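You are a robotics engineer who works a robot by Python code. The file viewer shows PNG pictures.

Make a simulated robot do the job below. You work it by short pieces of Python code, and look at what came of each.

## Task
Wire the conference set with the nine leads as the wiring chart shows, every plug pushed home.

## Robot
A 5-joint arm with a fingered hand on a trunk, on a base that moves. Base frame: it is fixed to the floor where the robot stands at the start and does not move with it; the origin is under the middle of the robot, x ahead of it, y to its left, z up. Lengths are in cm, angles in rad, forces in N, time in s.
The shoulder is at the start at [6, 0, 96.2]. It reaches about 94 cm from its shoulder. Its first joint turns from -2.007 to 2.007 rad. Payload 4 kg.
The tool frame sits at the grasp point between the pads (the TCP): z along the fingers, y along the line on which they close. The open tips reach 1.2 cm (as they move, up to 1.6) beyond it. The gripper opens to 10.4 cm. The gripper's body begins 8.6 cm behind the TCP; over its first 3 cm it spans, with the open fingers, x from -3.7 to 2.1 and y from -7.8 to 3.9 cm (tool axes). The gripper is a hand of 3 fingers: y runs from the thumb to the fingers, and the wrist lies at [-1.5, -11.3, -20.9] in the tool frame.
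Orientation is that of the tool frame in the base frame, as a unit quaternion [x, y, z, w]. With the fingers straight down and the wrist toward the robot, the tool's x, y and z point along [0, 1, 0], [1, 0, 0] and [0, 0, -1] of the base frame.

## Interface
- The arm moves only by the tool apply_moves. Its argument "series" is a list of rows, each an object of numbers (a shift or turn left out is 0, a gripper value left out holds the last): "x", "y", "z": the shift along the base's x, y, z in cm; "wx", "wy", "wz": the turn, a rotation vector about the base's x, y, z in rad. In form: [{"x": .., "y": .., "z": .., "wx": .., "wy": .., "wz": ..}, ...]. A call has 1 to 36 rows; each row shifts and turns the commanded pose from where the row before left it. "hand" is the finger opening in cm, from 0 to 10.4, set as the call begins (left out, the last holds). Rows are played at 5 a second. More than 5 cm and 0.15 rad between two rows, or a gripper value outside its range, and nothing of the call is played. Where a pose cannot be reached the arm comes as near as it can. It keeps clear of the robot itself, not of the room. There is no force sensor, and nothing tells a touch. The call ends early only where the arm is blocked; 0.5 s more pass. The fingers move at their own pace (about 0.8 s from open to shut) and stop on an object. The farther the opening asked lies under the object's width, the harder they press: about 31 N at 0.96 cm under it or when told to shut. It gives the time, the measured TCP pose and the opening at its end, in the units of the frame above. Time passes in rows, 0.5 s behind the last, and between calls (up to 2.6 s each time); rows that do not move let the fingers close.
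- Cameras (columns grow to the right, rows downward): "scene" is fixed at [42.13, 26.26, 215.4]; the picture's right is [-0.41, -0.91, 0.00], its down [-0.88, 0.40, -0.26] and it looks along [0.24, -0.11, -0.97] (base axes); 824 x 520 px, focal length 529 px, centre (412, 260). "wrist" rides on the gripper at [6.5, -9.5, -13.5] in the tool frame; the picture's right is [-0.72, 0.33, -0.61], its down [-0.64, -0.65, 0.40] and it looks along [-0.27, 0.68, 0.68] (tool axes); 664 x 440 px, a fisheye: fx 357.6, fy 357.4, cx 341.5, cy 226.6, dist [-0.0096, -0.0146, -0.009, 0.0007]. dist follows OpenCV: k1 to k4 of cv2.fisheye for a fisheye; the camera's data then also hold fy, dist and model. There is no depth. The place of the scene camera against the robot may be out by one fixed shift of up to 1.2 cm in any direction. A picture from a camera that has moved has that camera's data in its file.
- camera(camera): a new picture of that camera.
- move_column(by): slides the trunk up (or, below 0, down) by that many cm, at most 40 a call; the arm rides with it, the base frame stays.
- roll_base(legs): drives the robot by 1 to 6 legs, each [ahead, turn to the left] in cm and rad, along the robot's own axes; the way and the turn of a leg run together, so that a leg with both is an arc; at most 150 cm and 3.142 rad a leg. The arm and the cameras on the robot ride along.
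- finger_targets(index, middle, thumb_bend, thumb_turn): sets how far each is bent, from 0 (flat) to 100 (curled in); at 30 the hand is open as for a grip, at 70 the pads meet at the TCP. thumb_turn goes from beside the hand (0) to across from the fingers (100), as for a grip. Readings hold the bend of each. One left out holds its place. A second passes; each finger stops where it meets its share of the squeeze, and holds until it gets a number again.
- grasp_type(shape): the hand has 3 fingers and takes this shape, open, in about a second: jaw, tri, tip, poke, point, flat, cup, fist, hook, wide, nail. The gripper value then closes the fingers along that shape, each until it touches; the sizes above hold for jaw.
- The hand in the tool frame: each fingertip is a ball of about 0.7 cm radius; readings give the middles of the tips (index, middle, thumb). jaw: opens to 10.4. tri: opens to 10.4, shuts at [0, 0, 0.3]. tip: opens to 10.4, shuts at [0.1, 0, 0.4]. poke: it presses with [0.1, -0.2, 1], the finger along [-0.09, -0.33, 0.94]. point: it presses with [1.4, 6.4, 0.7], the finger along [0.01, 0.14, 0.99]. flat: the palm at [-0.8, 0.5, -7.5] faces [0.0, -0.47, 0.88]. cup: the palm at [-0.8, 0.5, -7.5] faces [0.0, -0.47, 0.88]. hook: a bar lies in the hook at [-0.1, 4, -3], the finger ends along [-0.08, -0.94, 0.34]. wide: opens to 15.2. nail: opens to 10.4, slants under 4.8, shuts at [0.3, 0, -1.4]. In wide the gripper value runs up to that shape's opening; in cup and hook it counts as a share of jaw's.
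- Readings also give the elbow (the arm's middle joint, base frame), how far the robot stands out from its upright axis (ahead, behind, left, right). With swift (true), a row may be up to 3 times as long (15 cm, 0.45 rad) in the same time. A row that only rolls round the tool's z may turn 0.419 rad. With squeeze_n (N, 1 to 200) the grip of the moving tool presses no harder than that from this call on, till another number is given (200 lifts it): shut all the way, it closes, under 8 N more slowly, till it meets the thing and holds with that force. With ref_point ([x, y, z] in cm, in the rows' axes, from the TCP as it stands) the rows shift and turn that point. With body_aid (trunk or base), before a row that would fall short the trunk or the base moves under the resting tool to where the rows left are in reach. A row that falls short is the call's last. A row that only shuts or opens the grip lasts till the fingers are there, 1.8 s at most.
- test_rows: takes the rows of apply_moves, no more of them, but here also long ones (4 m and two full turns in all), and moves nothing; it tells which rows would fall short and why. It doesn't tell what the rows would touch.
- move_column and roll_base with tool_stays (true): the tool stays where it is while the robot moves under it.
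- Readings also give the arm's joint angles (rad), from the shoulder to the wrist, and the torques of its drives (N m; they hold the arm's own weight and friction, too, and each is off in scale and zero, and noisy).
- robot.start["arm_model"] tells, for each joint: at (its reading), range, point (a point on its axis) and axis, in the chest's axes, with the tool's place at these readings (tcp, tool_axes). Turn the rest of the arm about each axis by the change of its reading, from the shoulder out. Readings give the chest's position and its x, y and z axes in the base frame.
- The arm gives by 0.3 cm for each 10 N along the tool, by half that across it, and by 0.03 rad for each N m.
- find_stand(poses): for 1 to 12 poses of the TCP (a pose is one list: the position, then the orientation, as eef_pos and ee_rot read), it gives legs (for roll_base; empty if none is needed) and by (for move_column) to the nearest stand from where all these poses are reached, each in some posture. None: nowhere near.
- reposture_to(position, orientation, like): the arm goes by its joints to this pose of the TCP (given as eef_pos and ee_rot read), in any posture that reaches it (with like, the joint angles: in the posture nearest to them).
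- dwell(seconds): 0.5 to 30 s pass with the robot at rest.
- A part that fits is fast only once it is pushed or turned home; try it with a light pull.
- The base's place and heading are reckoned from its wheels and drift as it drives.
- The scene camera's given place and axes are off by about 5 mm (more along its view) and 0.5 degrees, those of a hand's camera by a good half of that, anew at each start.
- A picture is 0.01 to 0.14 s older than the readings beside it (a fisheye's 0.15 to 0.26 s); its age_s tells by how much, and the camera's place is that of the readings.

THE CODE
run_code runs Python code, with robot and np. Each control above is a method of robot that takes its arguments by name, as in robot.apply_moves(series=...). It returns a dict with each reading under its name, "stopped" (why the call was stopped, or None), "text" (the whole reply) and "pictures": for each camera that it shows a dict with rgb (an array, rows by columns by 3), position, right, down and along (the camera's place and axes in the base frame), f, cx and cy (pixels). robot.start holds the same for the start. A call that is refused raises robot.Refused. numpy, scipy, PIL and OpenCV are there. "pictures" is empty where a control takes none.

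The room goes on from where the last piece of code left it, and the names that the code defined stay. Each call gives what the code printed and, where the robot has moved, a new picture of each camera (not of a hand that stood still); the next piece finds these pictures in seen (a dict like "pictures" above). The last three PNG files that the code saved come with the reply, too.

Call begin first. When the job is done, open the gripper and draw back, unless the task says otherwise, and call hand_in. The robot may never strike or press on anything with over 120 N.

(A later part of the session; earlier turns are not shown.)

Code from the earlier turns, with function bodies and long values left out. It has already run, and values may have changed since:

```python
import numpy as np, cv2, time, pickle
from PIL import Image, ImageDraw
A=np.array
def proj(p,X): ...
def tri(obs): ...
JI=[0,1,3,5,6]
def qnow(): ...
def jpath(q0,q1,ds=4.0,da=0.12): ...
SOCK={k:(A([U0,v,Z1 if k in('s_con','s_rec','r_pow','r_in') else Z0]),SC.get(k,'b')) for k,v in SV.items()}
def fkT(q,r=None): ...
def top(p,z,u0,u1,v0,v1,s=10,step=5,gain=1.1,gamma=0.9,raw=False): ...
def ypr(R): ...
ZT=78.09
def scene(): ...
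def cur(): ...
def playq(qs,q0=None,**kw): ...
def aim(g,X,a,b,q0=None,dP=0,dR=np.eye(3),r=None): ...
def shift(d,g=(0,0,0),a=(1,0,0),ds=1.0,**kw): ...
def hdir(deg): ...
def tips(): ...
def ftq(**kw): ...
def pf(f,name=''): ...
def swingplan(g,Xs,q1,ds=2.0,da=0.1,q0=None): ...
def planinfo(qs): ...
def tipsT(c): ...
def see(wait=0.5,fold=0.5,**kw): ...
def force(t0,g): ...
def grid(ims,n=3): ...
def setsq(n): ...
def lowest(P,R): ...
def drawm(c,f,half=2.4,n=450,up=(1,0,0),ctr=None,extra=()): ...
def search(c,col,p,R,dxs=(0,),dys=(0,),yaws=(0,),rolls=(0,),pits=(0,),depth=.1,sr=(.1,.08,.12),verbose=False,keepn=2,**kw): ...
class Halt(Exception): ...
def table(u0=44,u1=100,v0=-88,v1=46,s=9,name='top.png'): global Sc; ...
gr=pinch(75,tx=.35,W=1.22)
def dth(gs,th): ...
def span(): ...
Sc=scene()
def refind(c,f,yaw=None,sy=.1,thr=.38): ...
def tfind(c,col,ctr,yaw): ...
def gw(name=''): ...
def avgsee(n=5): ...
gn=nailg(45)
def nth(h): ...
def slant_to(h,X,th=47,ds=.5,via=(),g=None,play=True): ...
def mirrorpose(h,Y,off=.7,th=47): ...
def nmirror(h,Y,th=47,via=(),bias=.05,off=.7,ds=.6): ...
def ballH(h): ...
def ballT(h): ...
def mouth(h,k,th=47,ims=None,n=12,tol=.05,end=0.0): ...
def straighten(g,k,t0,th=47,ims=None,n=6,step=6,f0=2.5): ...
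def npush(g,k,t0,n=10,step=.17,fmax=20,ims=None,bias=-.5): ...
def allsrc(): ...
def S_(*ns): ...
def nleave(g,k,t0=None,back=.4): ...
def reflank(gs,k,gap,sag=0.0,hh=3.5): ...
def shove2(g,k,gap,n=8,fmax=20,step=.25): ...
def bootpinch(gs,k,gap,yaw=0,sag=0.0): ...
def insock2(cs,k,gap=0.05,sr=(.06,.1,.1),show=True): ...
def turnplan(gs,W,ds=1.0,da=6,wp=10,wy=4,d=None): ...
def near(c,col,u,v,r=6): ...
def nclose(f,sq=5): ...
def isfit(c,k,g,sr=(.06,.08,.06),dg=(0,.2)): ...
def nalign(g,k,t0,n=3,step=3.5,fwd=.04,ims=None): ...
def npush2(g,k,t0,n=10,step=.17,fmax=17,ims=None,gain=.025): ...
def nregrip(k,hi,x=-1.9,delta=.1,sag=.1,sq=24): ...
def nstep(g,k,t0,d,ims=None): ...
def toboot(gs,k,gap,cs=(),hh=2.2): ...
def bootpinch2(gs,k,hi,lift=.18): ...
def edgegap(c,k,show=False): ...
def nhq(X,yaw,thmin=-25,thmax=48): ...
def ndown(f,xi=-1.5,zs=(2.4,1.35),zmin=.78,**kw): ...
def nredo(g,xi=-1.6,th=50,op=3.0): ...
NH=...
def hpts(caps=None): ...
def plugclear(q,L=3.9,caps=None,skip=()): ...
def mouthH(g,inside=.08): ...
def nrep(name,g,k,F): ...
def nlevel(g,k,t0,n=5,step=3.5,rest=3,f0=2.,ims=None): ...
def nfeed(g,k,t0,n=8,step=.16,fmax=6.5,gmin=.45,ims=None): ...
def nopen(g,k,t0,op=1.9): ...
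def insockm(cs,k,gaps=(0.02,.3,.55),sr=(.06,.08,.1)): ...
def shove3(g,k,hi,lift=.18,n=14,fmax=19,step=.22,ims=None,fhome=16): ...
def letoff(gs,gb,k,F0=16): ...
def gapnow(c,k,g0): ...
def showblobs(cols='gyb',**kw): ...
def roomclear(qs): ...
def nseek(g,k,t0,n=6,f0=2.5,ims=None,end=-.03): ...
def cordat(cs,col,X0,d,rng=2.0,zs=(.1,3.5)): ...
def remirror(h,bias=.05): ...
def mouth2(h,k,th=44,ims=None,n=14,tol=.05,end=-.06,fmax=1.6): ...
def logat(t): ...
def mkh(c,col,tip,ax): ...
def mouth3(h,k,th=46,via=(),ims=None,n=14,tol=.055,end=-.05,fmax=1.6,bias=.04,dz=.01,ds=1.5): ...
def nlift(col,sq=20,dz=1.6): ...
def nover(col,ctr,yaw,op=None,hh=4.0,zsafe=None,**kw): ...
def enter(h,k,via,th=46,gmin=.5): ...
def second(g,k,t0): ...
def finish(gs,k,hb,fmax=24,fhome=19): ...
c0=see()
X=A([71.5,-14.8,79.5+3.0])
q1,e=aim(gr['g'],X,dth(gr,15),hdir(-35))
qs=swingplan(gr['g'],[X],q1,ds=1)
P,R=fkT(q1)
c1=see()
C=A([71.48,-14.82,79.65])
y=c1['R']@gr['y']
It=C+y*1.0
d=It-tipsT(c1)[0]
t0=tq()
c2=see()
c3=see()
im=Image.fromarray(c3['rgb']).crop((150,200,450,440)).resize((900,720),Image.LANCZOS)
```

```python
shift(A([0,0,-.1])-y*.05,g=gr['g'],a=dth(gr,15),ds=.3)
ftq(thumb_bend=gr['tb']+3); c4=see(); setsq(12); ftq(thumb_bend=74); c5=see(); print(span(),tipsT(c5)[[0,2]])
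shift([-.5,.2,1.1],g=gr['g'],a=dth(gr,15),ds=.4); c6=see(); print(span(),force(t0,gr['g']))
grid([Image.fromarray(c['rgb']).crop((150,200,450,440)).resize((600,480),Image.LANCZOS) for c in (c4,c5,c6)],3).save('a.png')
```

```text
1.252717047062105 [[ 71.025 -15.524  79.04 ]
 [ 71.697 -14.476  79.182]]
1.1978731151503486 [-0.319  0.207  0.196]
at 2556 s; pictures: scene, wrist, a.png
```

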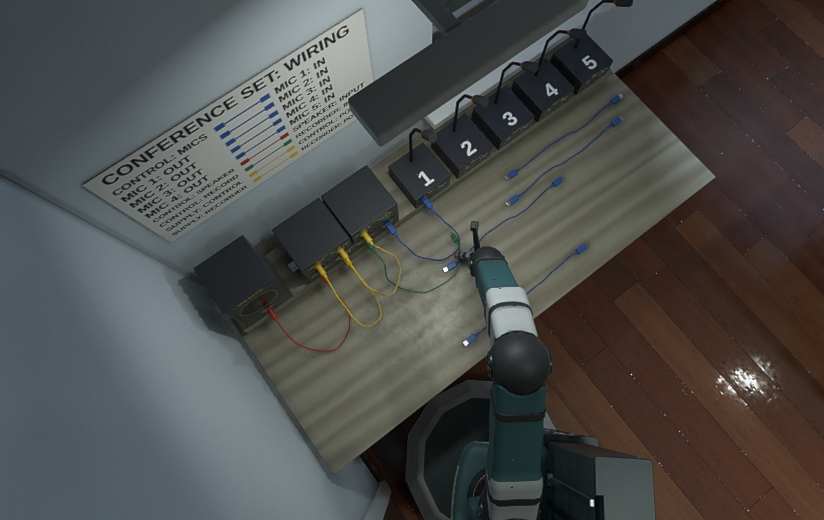

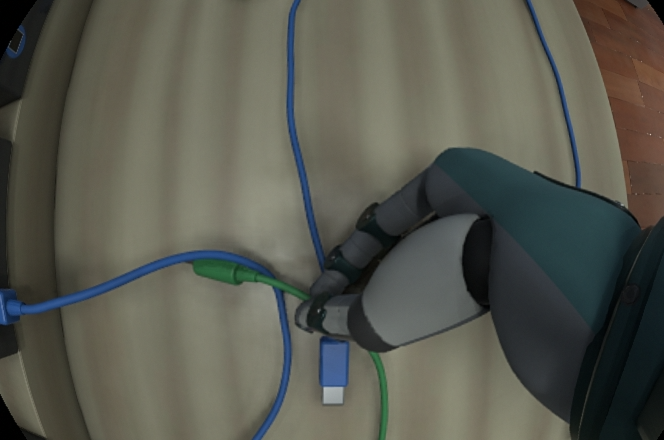

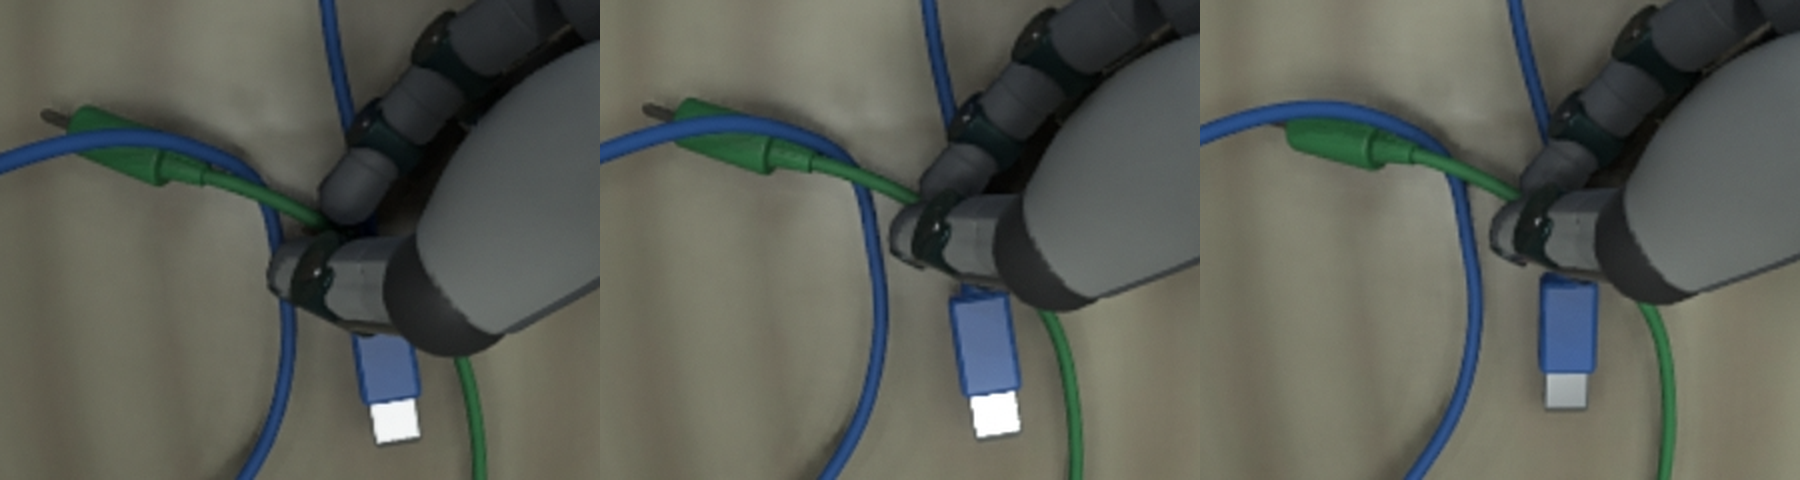

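```python
table(58,92,-28,14,s=22,name='top.png')
top(c0,ZT+.5,66,88,-22,0,s=30).save('a.png')
for u in (75,76.5,78,80,82):
    try: print(u,cordat([c0,scene()],'b',(u,-5.5),hdir(0),rng=3,zs=(.1,8.5)),cordat([c0,c1,c3],'b',(u,-16),hdir(0),rng=3,zs=(.1,8.5)))
    except Exception as e: print(e)
print(SOCK['c_rec'],SOCK['r_in'])
```

```text
75 (array([75.   , -7.911, 80.07 ]), np.float64(0.8293025262555944)) (array([ 75.   , -17.234,  80.442]), np.float64(0.8719713412840141))
76.5 (array([76.5  , -6.36 , 80.786]), np.float64(0.7192283976451691)) (array([ 76.5  , -17.363,  81.712]), np.float64(0.946570947998164))
78 (array([78.   , -5.171, 82.506]), np.float64(0.9312276385980033)) (array([ 78.   , -16.988,  82.958]), np.float64(0.6735331663400205))
80 (array([80.   , -4.595, 83.797]), np.float64(0.8274689157209068)) (array([ 80.   , -16.324,  84.279]), np.float64(0.8656413991525815))
82 (array([82.   , -3.985, 84.79 ]), np.float64(0.8946633355116008)) (array([ 82.   , -15.919,  85.117]), np.float64(0.9157006738674288))
(array([87.5  ,  2.905, 85.4  ]), 'g') (array([87.5  , -3.685, 91.64 ]), 'g')
at 2556 s; pictures: top.png, a.png
```

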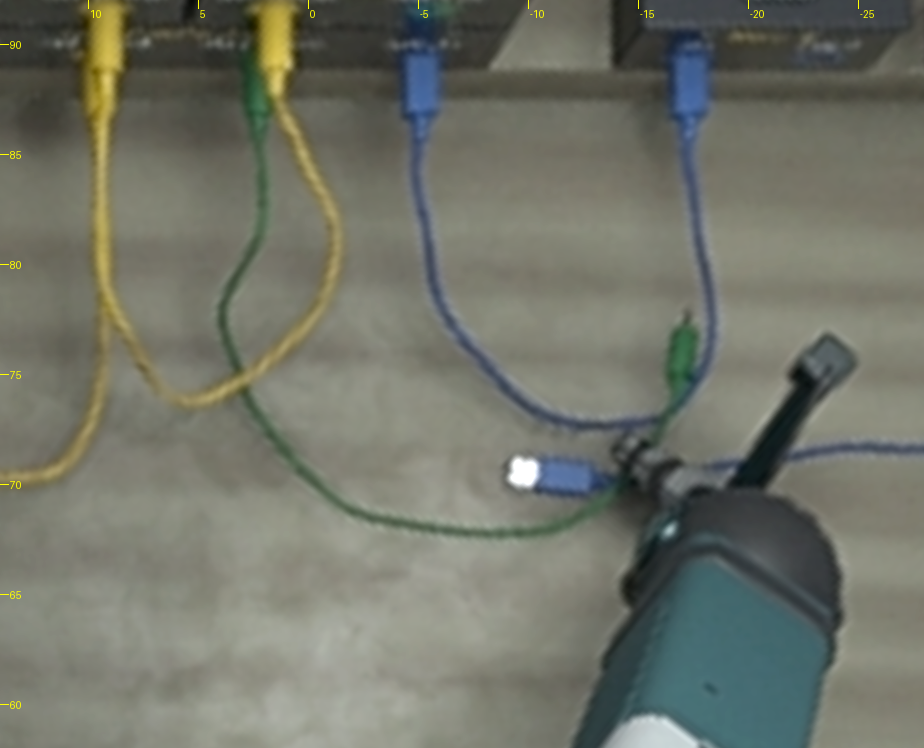

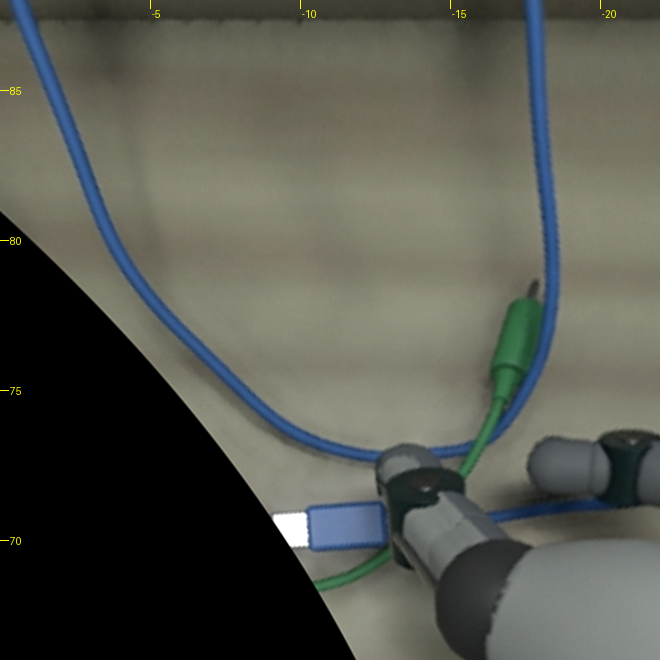

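```python
S_('hpts','handcaps','nhq','nailg','mouth3','nlevel','nfeed','slant_to','mirrorpose')
```

```text
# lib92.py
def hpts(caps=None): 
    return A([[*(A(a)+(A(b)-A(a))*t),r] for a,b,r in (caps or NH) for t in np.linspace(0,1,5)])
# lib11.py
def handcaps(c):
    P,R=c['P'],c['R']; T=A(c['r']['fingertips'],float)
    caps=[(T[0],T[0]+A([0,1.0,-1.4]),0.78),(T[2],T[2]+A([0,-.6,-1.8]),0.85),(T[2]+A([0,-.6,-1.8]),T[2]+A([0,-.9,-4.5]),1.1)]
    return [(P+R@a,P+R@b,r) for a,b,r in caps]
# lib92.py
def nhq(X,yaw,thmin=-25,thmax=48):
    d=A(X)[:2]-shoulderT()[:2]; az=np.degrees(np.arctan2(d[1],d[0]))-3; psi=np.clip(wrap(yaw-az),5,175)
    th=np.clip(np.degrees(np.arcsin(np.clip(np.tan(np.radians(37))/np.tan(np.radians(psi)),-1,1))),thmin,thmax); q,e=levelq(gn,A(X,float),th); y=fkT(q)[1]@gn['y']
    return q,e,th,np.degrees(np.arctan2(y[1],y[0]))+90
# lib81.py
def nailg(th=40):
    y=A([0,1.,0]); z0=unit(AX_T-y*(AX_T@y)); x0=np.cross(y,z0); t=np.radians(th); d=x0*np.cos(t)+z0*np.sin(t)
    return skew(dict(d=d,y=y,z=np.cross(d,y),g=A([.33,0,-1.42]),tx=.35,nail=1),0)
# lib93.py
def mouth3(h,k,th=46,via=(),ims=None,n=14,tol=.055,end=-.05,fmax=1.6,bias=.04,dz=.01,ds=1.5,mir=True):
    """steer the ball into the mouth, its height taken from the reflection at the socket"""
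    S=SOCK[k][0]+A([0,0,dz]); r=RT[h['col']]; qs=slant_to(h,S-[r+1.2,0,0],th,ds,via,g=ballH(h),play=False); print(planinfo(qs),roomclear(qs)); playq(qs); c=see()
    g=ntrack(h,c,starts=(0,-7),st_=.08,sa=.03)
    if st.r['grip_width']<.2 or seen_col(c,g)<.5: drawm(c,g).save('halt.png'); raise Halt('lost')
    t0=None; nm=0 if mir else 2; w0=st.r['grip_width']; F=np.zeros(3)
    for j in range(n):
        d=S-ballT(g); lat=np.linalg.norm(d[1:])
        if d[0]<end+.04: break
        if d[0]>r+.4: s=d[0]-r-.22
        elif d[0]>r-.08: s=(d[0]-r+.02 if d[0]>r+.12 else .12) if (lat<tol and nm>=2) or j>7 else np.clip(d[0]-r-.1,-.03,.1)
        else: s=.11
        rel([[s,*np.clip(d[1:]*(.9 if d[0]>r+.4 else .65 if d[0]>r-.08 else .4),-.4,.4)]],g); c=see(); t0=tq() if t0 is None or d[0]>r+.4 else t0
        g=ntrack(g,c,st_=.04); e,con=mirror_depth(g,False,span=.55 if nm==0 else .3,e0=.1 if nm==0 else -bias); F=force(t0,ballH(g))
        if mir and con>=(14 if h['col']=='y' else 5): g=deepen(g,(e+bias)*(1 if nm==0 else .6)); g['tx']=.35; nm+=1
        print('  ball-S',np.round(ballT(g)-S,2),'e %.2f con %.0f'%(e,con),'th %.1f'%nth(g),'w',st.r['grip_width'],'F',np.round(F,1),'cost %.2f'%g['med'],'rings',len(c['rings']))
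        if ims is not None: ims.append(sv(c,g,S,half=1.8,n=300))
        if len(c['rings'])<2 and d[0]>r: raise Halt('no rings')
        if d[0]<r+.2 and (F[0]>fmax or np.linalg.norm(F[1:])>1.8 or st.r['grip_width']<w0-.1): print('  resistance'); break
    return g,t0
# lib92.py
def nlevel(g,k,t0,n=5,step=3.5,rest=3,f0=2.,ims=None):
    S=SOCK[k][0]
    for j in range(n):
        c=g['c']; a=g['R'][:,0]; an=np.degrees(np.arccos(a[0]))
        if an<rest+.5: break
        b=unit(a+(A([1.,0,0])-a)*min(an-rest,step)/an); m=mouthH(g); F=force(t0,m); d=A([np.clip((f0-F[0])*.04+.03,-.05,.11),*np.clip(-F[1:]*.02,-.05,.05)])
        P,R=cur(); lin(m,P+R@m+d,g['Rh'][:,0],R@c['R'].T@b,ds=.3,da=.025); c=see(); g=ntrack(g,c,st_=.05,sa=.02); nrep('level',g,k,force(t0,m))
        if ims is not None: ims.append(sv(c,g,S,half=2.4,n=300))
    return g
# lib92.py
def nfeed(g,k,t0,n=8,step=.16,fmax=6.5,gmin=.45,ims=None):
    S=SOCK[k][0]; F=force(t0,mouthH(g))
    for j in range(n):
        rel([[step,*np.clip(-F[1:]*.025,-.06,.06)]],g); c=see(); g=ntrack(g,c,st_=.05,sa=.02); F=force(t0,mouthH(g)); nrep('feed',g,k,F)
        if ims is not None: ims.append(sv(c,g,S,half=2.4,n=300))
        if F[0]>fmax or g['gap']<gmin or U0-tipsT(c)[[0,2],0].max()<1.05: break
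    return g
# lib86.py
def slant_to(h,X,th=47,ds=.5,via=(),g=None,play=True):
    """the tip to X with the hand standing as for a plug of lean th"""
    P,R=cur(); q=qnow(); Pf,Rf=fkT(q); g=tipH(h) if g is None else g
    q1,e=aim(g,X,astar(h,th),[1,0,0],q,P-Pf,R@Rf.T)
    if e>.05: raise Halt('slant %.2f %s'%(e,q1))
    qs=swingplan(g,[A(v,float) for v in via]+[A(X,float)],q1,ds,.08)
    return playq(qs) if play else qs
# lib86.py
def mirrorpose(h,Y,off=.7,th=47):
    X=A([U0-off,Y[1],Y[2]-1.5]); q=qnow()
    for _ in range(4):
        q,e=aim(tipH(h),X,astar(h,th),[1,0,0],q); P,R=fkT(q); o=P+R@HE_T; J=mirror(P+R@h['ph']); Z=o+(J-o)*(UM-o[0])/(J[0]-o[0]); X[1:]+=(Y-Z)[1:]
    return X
at 2556 s; pictures: none, as the robot has not moved
```

```python
B1=A([(84,-4.07,85.4),(82,-4,84.8),(80,-4.6,83.8),(78,-5.2,82.3),(76.5,-6.4,80.8),(75,-7.9,79.8),(73.3,-10,78.8),(72.8,-13,78.6),(73.2,-16,79.1),(75,-17.2,80.4),(76.5,-17.4,81.7),(78,-17,83),(80,-16.3,84.3),(82,-15.9,85.1),(84,-15.8,85.4)])
B1d=np.concatenate([np.linspace(a,b,5) for a,b in zip(B1[:-1],B1[1:])])
print(NH)
for u in (76.5,78,79.5):
  for v in (-10.5,-12,-13.5):
    q,e,th,y2=nhq(A([u,v,ZT+.85]),15,thmin=50,thmax=50); P,R=fkT(q); H=hpts(); X=P+H[:,:3]@R.T
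    D=np.linalg.norm(X[:,None]-B1d[None],axis=2)-H[:,3:4]-.2; i,j=np.unravel_index(D.argmin(),D.shape)
    print(u,v,'e %.2f yaw %.0f'%(e,y2),'min %.2f'%D.min(),'cap',i//5,np.round(B1d[j],1),plugclear(q),roomclear([q]))
```

```text
[((0.4, 0.85, -1.3), (0.3, 2.6, -1.9), 0.85), ((0.3, 2.6, -1.9), (0.3, 3.7, -4.2), 1.0), ((0.3, 3.7, -4.2), (0.5, 2.6, -8.3), 1.25), ((-0.73, 2.38, -2.88), (-1.2, 3.2, -5.0), 1.0), ((0.3, -1.4, -1.45), (0.2, -3.0, -2.0), 0.95), ((0.2, -3.0, -2.0), (0, -3.7, -4.6), 1.1), ((0, -3.5, -4.8), (-0.6, -2.5, -8.5), 1.9)]
76.5 -10.5 e 0.00 yaw 17 min -0.80 cap 5 [75.  -7.9 79.8] ((7.51, 'm1i'), 'panel 9.62') 11.5
76.5 -12 e 0.00 yaw 16 min -0.68 cap 5 [74.2 -9.  79.3] ((7.53, 'm1i'), 'panel 9.67') 11.6
76.5 -13.5 e 0.00 yaw 14 min -1.08 cap 2 [ 75.4 -17.2  80.7] ((7.56, 'm1i'), 'panel 9.73') 11.7
78 -10.5 e 0.00 yaw 18 min -1.01 cap 5 [75.4 -7.5 80. ] ((6.22, 'm1i'), 'panel 8.09') 10.0
78 -12 e 0.00 yaw 16 min -0.46 cap 6 [74.2 -9.  79.3] ((6.23, 'm1i'), 'panel 8.14') 10.1
78 -13.5 e 0.00 yaw 15 min -1.23 cap 2 [ 76.1 -17.3  81.4] ((6.48, 'm1i'), 'panel 8.20') 10.2
79.5 -10.5 e 0.00 yaw 18 min -1.07 cap 6 [75.4 -7.5 80. ] ((5.04, 'm1i'), 'panel 6.56') 8.4
79.5 -12 e 0.00 yaw 17 min -0.25 cap 2 [ 77.2 -17.2  82.4] ((5.03, 'm1i'), 'panel 6.61') 8.5
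79.5 -13.5 e 0.00 yaw 16 min -1.21 cap 2 [ 76.9 -17.3  82. ] ((5.33, 'm1i'), 'panel 6.67') 8.6
at 2556 s; pictures: none, as the robot has not moved
```

```python
def cordmove(W,th=15,ds=.8):
    q=qnow(); P,R=cur(); Pf,Rf=fkT(q); g=gr['g']; a=dth(gr,th); X0=P+R@g; dP=X0-(Pf+Rf@g); b=Rf@a; y0=np.degrees(np.arctan2(b[1],b[0])); qs=[]; A0=np.r_[X0,y0]
    for w in W:
        w=A(w,float); n=int(max(1,np.ceil(np.linalg.norm(w[:3]-A0[:3])/ds),np.ceil(abs(w[3]-A0[3])/4)))
        for k in range(1,n+1):
            x=A0+(w-A0)*k/n; qn,e=aim(g,x[:3],a,hdir(x[3]),q,dP)
            if e>.05: raise Halt('cordmove')
            qs+=jpath(q,qn,3,.12); q=qn
        A0=w
    print(planinfo(qs),q[JI]); return qs
P,R=cur(); print(P+R@gr['g'], (tipsT(c6)[0]+tipsT(c6)[2])/2)
G=P+R@gr['g']
playq(cordmove([(G[0],G[1]+1.5,G[2]+.4,-30),(G[0]+1,G[1]+2.3,G[2]+1.2,-20)])); c=see(); print(span(),(tipsT(c)[0]+tipsT(c)[2])/2)
table(62,90,-24,6,s=25,name='top.png')
```

```text
[ 71.247 -14.536  80.539] [ 70.88  -15.06   79.915]
rows 5 zmin 77.7 umax 76.0 vmax -8.3 [1.44  0.72  1.768 0.406 1.492]
1.1978731151503486 [ 72.069 -12.789  81.207]
at 2557 s; pictures: scene, wrist, top.png
```

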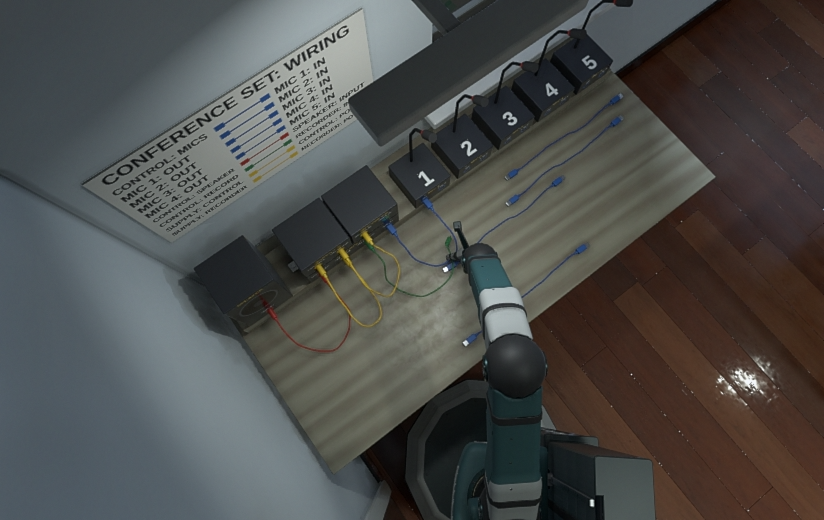

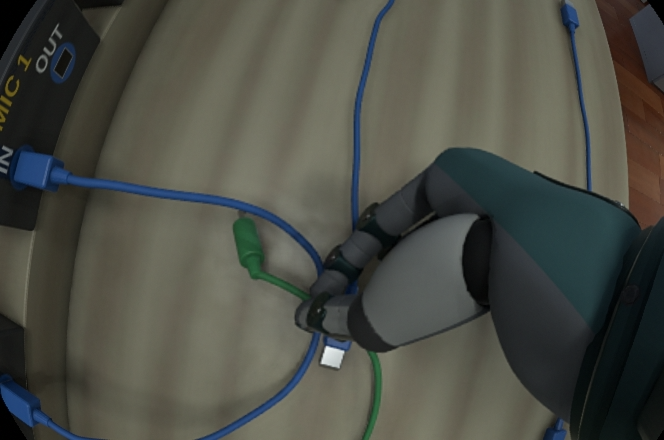

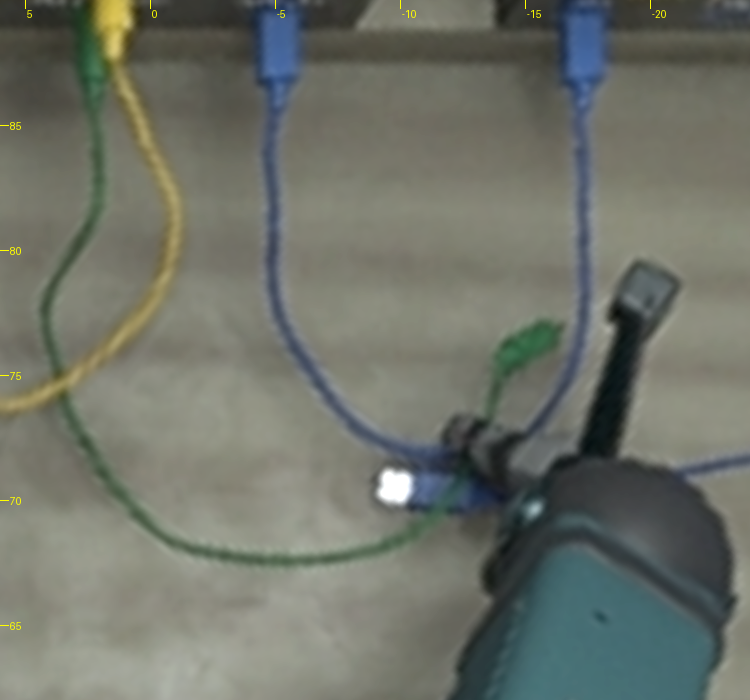

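```python
P,R=cur(); G=P+R@gr['g']; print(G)
playq(cordmove([(G[0]+.5,G[1]+.3,G[2]+2.8,-18),(G[0]+3.5,G[1]+.8,G[2]+3,-12)])); c=see(1.0); print(span(),(tipsT(c)[0]+tipsT(c)[2])/2)
table(62,90,-24,6,s=25,name='top.png')
S_('tfind','search','tri')
```

```text
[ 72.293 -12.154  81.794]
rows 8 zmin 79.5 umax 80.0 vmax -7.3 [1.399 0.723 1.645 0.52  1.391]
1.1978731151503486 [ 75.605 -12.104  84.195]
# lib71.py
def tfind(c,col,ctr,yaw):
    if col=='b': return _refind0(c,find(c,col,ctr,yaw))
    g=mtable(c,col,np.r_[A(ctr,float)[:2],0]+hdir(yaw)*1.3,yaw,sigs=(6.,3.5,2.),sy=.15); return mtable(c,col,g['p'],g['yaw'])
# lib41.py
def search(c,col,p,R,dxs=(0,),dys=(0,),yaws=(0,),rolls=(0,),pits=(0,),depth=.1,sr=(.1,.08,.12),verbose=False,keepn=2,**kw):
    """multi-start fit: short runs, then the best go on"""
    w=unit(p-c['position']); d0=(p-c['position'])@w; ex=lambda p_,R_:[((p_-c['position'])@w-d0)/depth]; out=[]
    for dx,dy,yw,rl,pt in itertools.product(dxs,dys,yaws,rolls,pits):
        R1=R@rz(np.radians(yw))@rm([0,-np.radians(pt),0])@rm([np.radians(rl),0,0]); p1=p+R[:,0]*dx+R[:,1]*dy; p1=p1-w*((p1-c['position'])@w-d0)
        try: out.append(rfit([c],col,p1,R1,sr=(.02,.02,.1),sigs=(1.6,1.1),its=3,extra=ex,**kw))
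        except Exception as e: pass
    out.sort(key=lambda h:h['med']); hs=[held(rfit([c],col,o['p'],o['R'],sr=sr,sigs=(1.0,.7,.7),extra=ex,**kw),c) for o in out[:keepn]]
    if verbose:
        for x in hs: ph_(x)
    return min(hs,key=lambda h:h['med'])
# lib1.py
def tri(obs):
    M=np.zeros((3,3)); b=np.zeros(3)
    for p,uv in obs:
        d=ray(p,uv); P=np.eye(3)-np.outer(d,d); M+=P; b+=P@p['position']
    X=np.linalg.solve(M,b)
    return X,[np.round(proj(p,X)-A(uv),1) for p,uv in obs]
at 2561 s; pictures: scene, wrist, top.png
```

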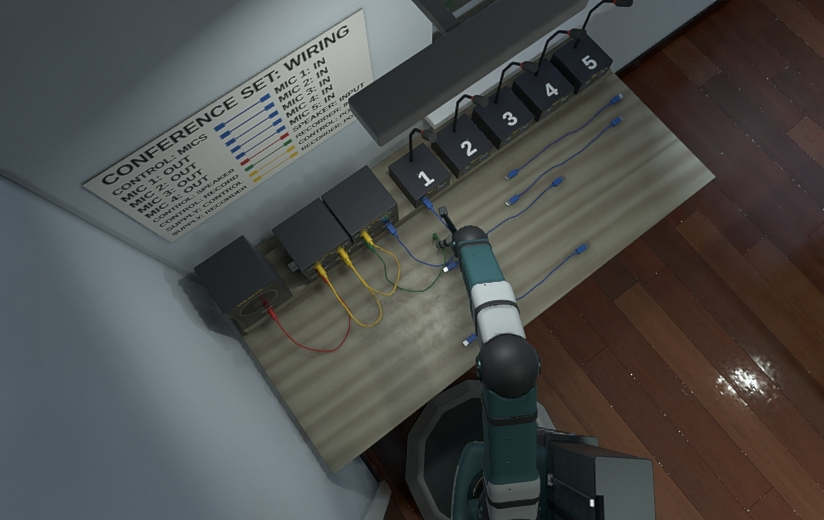

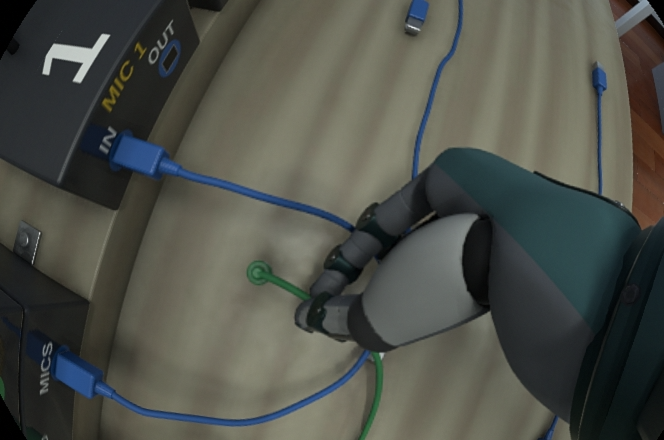

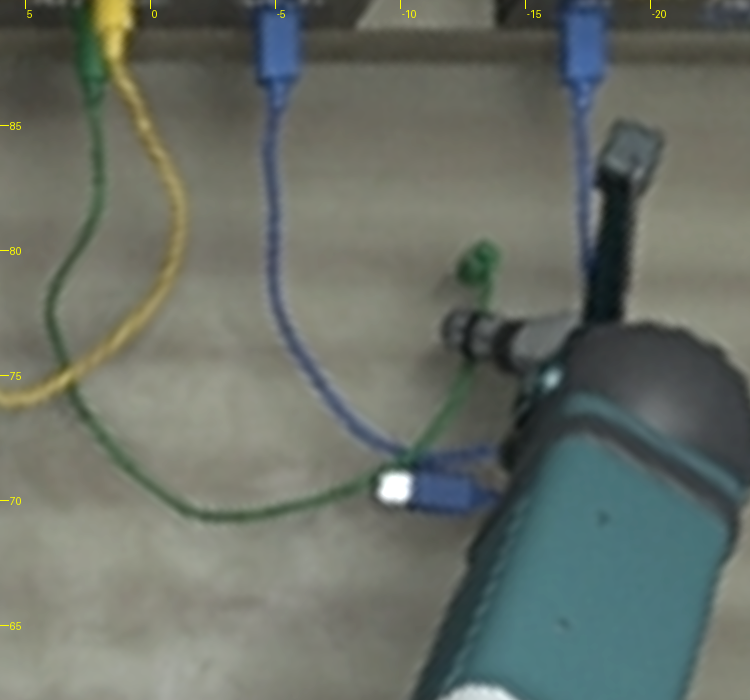

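```python
print(tri([(c,(260,272)),(Sc,proj(Sc,A([79.9,-13.2,ZT+.5])))]))
P,R=cur(); G=P+R@gr['g']; print(G)
G1=G+[3.4,1.3,0]; b=-hdir(17)
qs=cordmove([(*G1,-8)]); print(roomclear(qs),plugclear(qs[-1])); playq(qs); c=see(1.5)
W=[(*(G1+b*s+[0,0,-dz]),-8) for s,dz in ((.6,.6),(1.6,1.2),(2.8,2.0))]
playq(cordmove(W,ds=.5)); c=see(.6); print(span(),(tipsT(c)[0]+tipsT(c)[2])/2)
table(62,90,-24,6,s=25,name='top.png')
```

```text
(array([ 79.007, -12.544,  81.934]), [array([-2.2,  0.5]), array([0.4, 0.2])])
[ 75.752 -11.431  84.764]
rows 5 zmin 81.8 umax 83.5 vmax -6.0 [1.355 0.785 1.525 0.575 1.365]
7.4 ((4.29, 'm1i'), 'panel 8.03')
rows 8 zmin 79.9 umax 83.3 vmax -6.1 [1.388 0.775 1.613 0.494 1.33 ]
1.1978731151503486 [ 76.476 -11.644  82.252]
at 2569 s; pictures: scene, wrist, top.png
```

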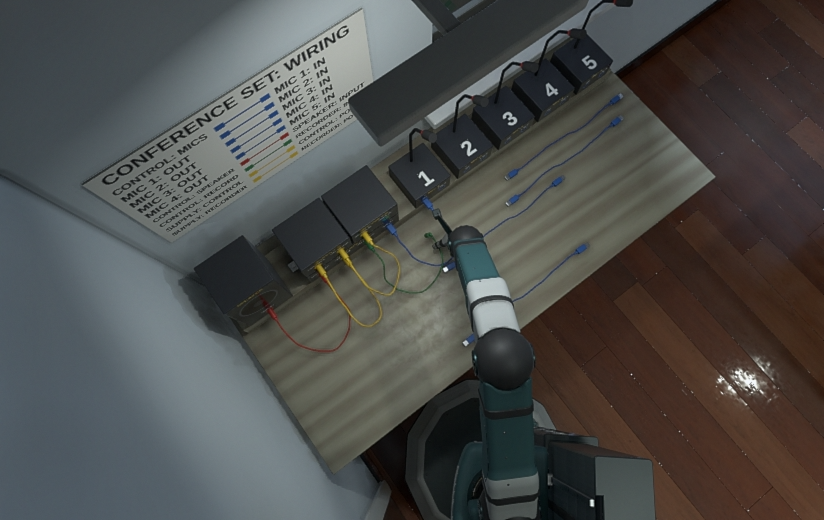

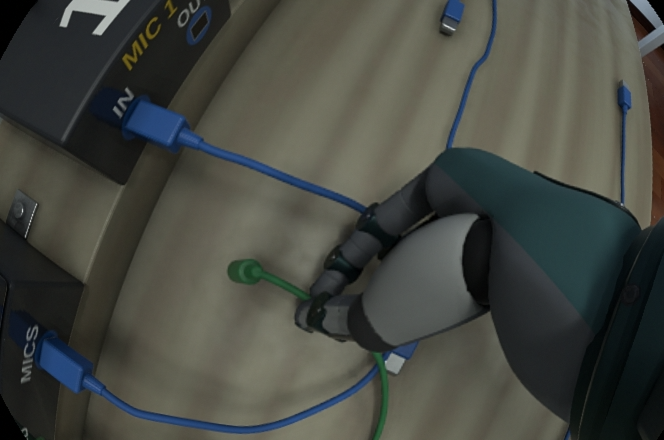

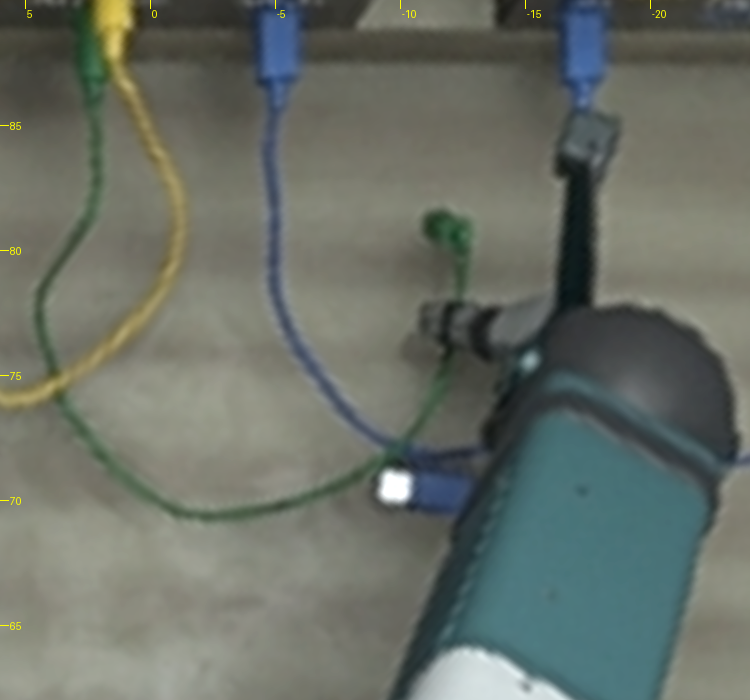

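```python
P,R=cur(); G=P+R@gr['g']; print(G); b=-hdir(8)
W=[(*(G+b*s+[0,0,-dz]),-8) for s,dz in ((1.0,1.0),(1.6,2.0),(1.8,2.6))]
playq(cordmove(W,ds=.4)); c=see(.6); print(span(),(tipsT(c)[0]+tipsT(c)[2])/2)
table(62,90,-24,6,s=25,name='top.png')
```

```text
[ 76.575 -10.955  82.811]
rows 9 zmin 77.3 umax 80.7 vmax -6.9 [1.407 0.797 1.67  0.413 1.31 ]
1.1978731151503486 [ 74.603 -11.842  79.803]
at 2571 s; pictures: scene, wrist, top.png
```

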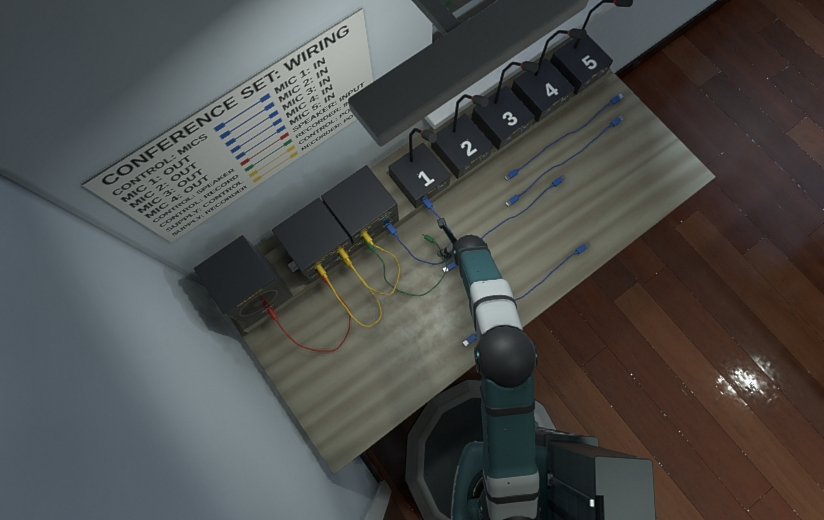

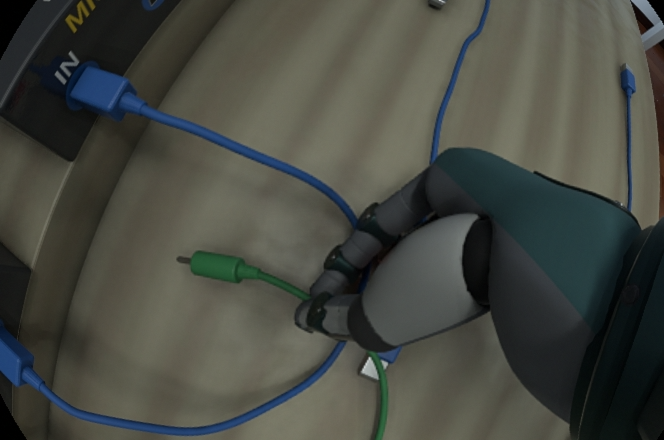

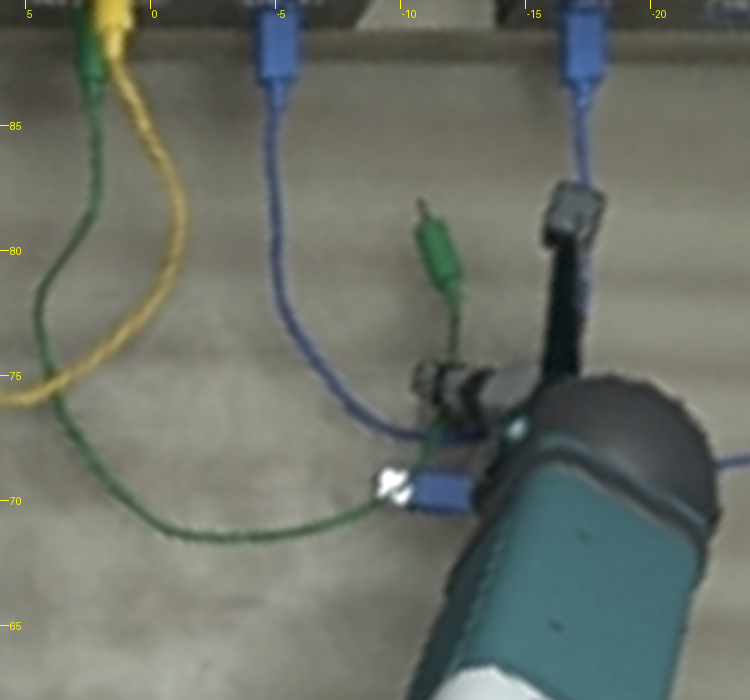

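```python
P,R=cur(); G=P+R@gr['g']
playq(cordmove([(*(G+[0,0,-.6]),-8)],ds=.3))
setsq(200); ftq(thumb_bend=gr['tb']-4); c=see()
shift([0,-.2,2],g=gr['g'],a=dth(gr,15),ds=.7); shift([-.5,0,3],g=gr['g'],a=dth(gr,15),ds=1.5); c=see(.8)
f=tfind(c,'g',(80,-11.5),20); pf(f); drawm(c,f).save('fit.png')
table(62,90,-24,6,s=25,name='top.png')
```

```text
rows 2 zmin 76.9 umax 79.1 vmax -7.1 [1.407 0.805 1.671 0.404 1.311]
 front [ 81.325 -12.539  78.7  ] ypr [13.1  0.  -0. ] n 1260 cost 0.18 sd [0.005 0.005 0.002] [0.  0.2 0.2]
at 2576 s; pictures: scene, wrist, fit.png, top.png
```

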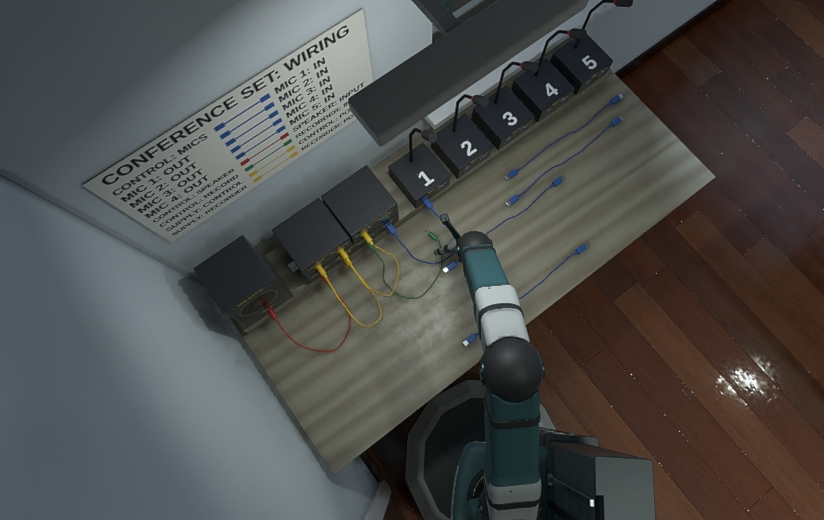

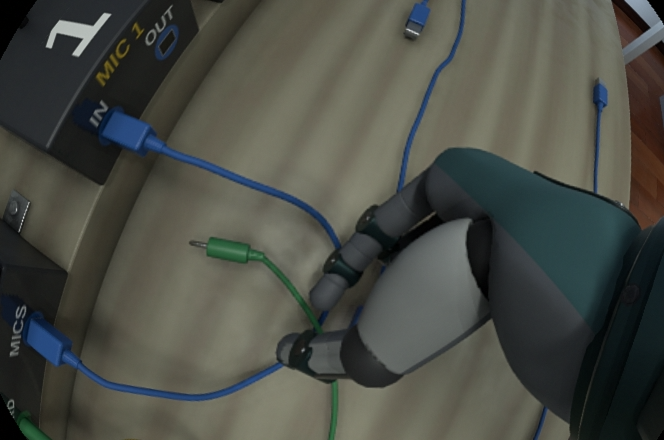

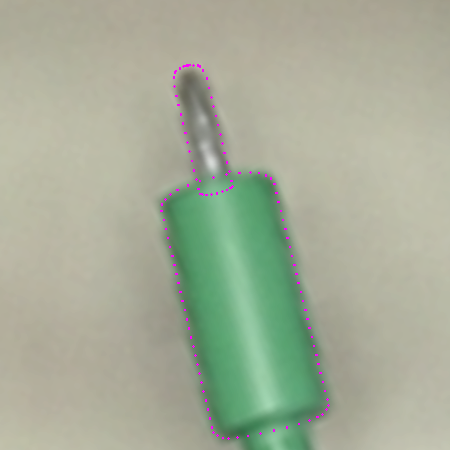

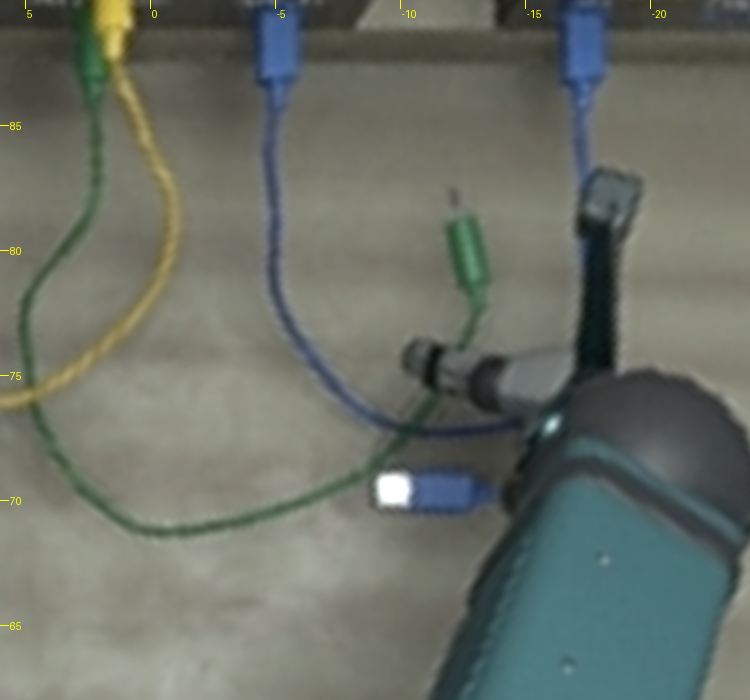

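```python
S=SOCK['r_in'][0]
for th in (40,47,52):
  for dv in (0,3.9,-2.5):
    q,e=aim(gn['g'],S+[-2.9,dv,0],dth(gn,th) if 'theta' in gn else gn['d'],[1,0,0]); print(th,dv,q[JI],round(e,3),plugclear(q),roomclear([q]))
f=nover('g',(80.1,-12.8),13,thmin=50,thmax=50)
```

```text
40 0 [1.189 0.635 1.701 0.234 1.663] 0.001 ((2.94, 'r_pow'), 'panel 1.92') 5.0
40 3.9 [1.129 0.613 1.739 0.23  1.734] 0.001 ((0.1, 'r_pow'), 'panel 1.92') 4.8
40 -2.5 [1.226 0.652 1.672 0.238 1.619] 0.001 ((4.9, 'c_mic'), 'panel 1.92') 6.2
47 0 [1.186 0.624 1.774 0.081 1.75 ] 0.001 ((2.94, 'r_pow'), 'panel 1.91') 5.6
47 3.9 [1.125 0.603 1.81  0.081 1.826] 0.001 ((0.13, 'r_pow'), 'panel 1.91') 5.5
47 -2.5 [1.224 0.64  1.748 0.081 1.702] 0.001 ((4.91, 'c_mic'), 'panel 1.91') 6.7
52 0 [ 1.184  0.622  1.819 -0.023  1.818] 0.001 ((2.97, 'r_pow'), 'panel 1.91') 6.1
52 3.9 [ 1.123  0.601  1.853 -0.02   1.898] 0.001 ((0.17, 'r_pow'), 'panel 1.91') 5.9
52 -2.5 [ 1.221  0.639  1.793 -0.025  1.767] 0.001 ((4.87, 'c_mic'), 'panel 1.91') 7.0
nover: q [ 1.357  0.877  1.898 -0.664  1.103] lean 50.0 mismatch 3.5
 front [ 81.302 -12.486  78.7  ] ypr [12.6  0.2 -0. ] n 1234 cost 0.22 sd [0.008 0.006 0.002] [0.  0.2 0.3]
at 2583 s; pictures: scene, wrist
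```

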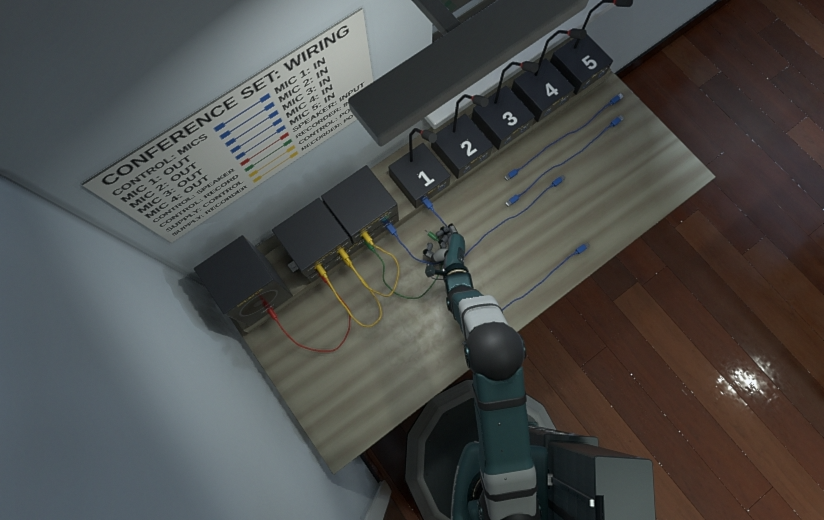

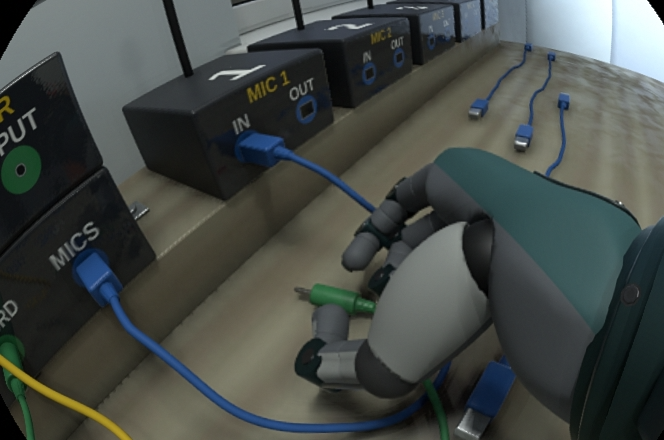

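```python
f=ndown(f,xi=-1.55,thmin=50,thmax=50); pf(f)
```

```text
down: yaw 11.7 mismatch 3.9 lean 50.0 I,T [[-1.41, -1.14, 0.64], [-1.82, 2.85, 0.75]] cost 0.39
Traceback (most recent call last):
  File "code393", line 1, in <module>
    f=ndown(f,xi=-1.55,thmin=50,thmax=50); pf(f)
Halt: down
at 2586 s; pictures: scene, wrist, halt.png
```

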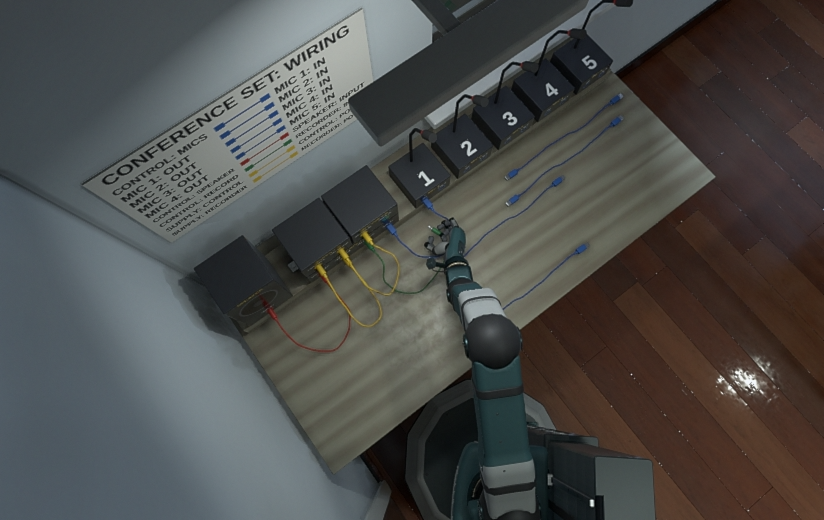

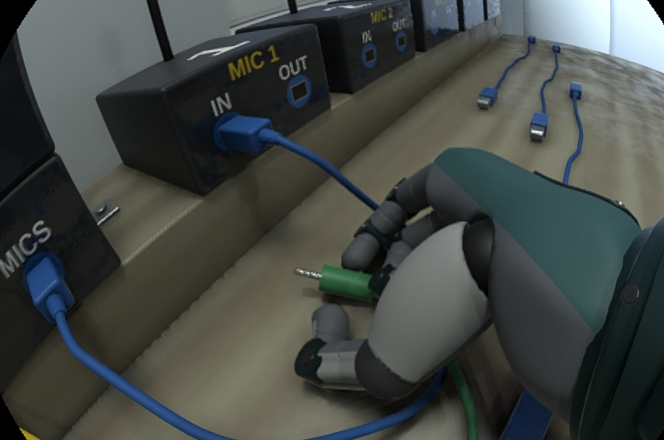

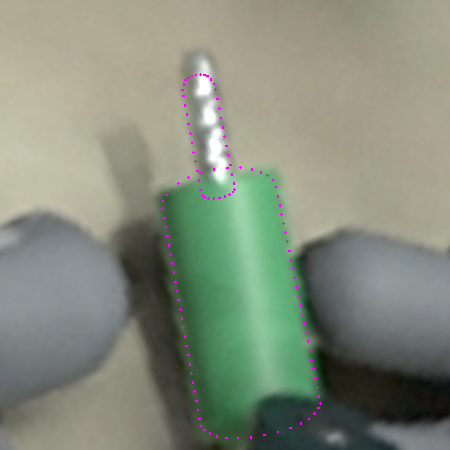

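```python
c=avgsee(2)
g=refind(c,f,sy=.3); pf(g)
hh=search(c,'g',g['p'],g['R'],pits=(0,12,-12),depth=.6,sr=(.2,.2,.3),verbose=True,keepn=3)
print(hh['p'],ypr(hh['R']),np.round((tipsT(c)-hh['p'])@hh['R'],2))
grid([drawm(c,hh),Image.fromarray(c['rgb']).crop((250,190,490,430)).resize((720,720),Image.LANCZOS)],2).save('fit.png')
```

```text
silhouette only [-0.12 -0.09 -0.  ] mask cost 34.3
 front [ 80.745 -11.927  78.699] ypr [25.7  0.   0. ] n 2557 cost 1.00 sd [0.127 0.069 0.003] [0.  0.2 1.1]
  held: tip [ 0.702 -0.965  1.194] axis [0.49  0.055 0.87 ] theta 61.6 side 34.2 ypr [ 12.4 -10.3  -1. ] cost 0.15 I,M,T [[-0.92, -3.1, 0.84], [-4.5, -0.85, 1.57], [-1.2, 0.92, 0.93]]
  held: tip [ 1.32  -1.499  1.115] axis [ 0.844 -0.171  0.508] theta 25.3 side 44.8 ypr [26.1 18.9 -0.1] cost 0.17 I,M,T [[-1.39, -2.96, 1.77], [-3.59, 0.04, 3.92], [-0.73, 1.01, 1.62]]
  held: tip [ 0.547 -1.054  1.336] axis [ 0.431 -0.048  0.901] theta 61.9 side 38.5 ypr [ 18.4 -14.1  -1.7] cost 0.25 I,M,T [[-1.34, -2.96, 0.77], [-4.71, -0.36, 1.36], [-1.22, 1.07, 0.99]]
[ 80.613 -12.507  78.336] [ 12.36  -10.257  -1.   ] [[-0.92 -3.1   0.84]
 [-4.5  -0.85  1.57]
 [-1.2   0.92  0.93]]
at 2587 s; pictures: scene, wrist, fit.png
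```

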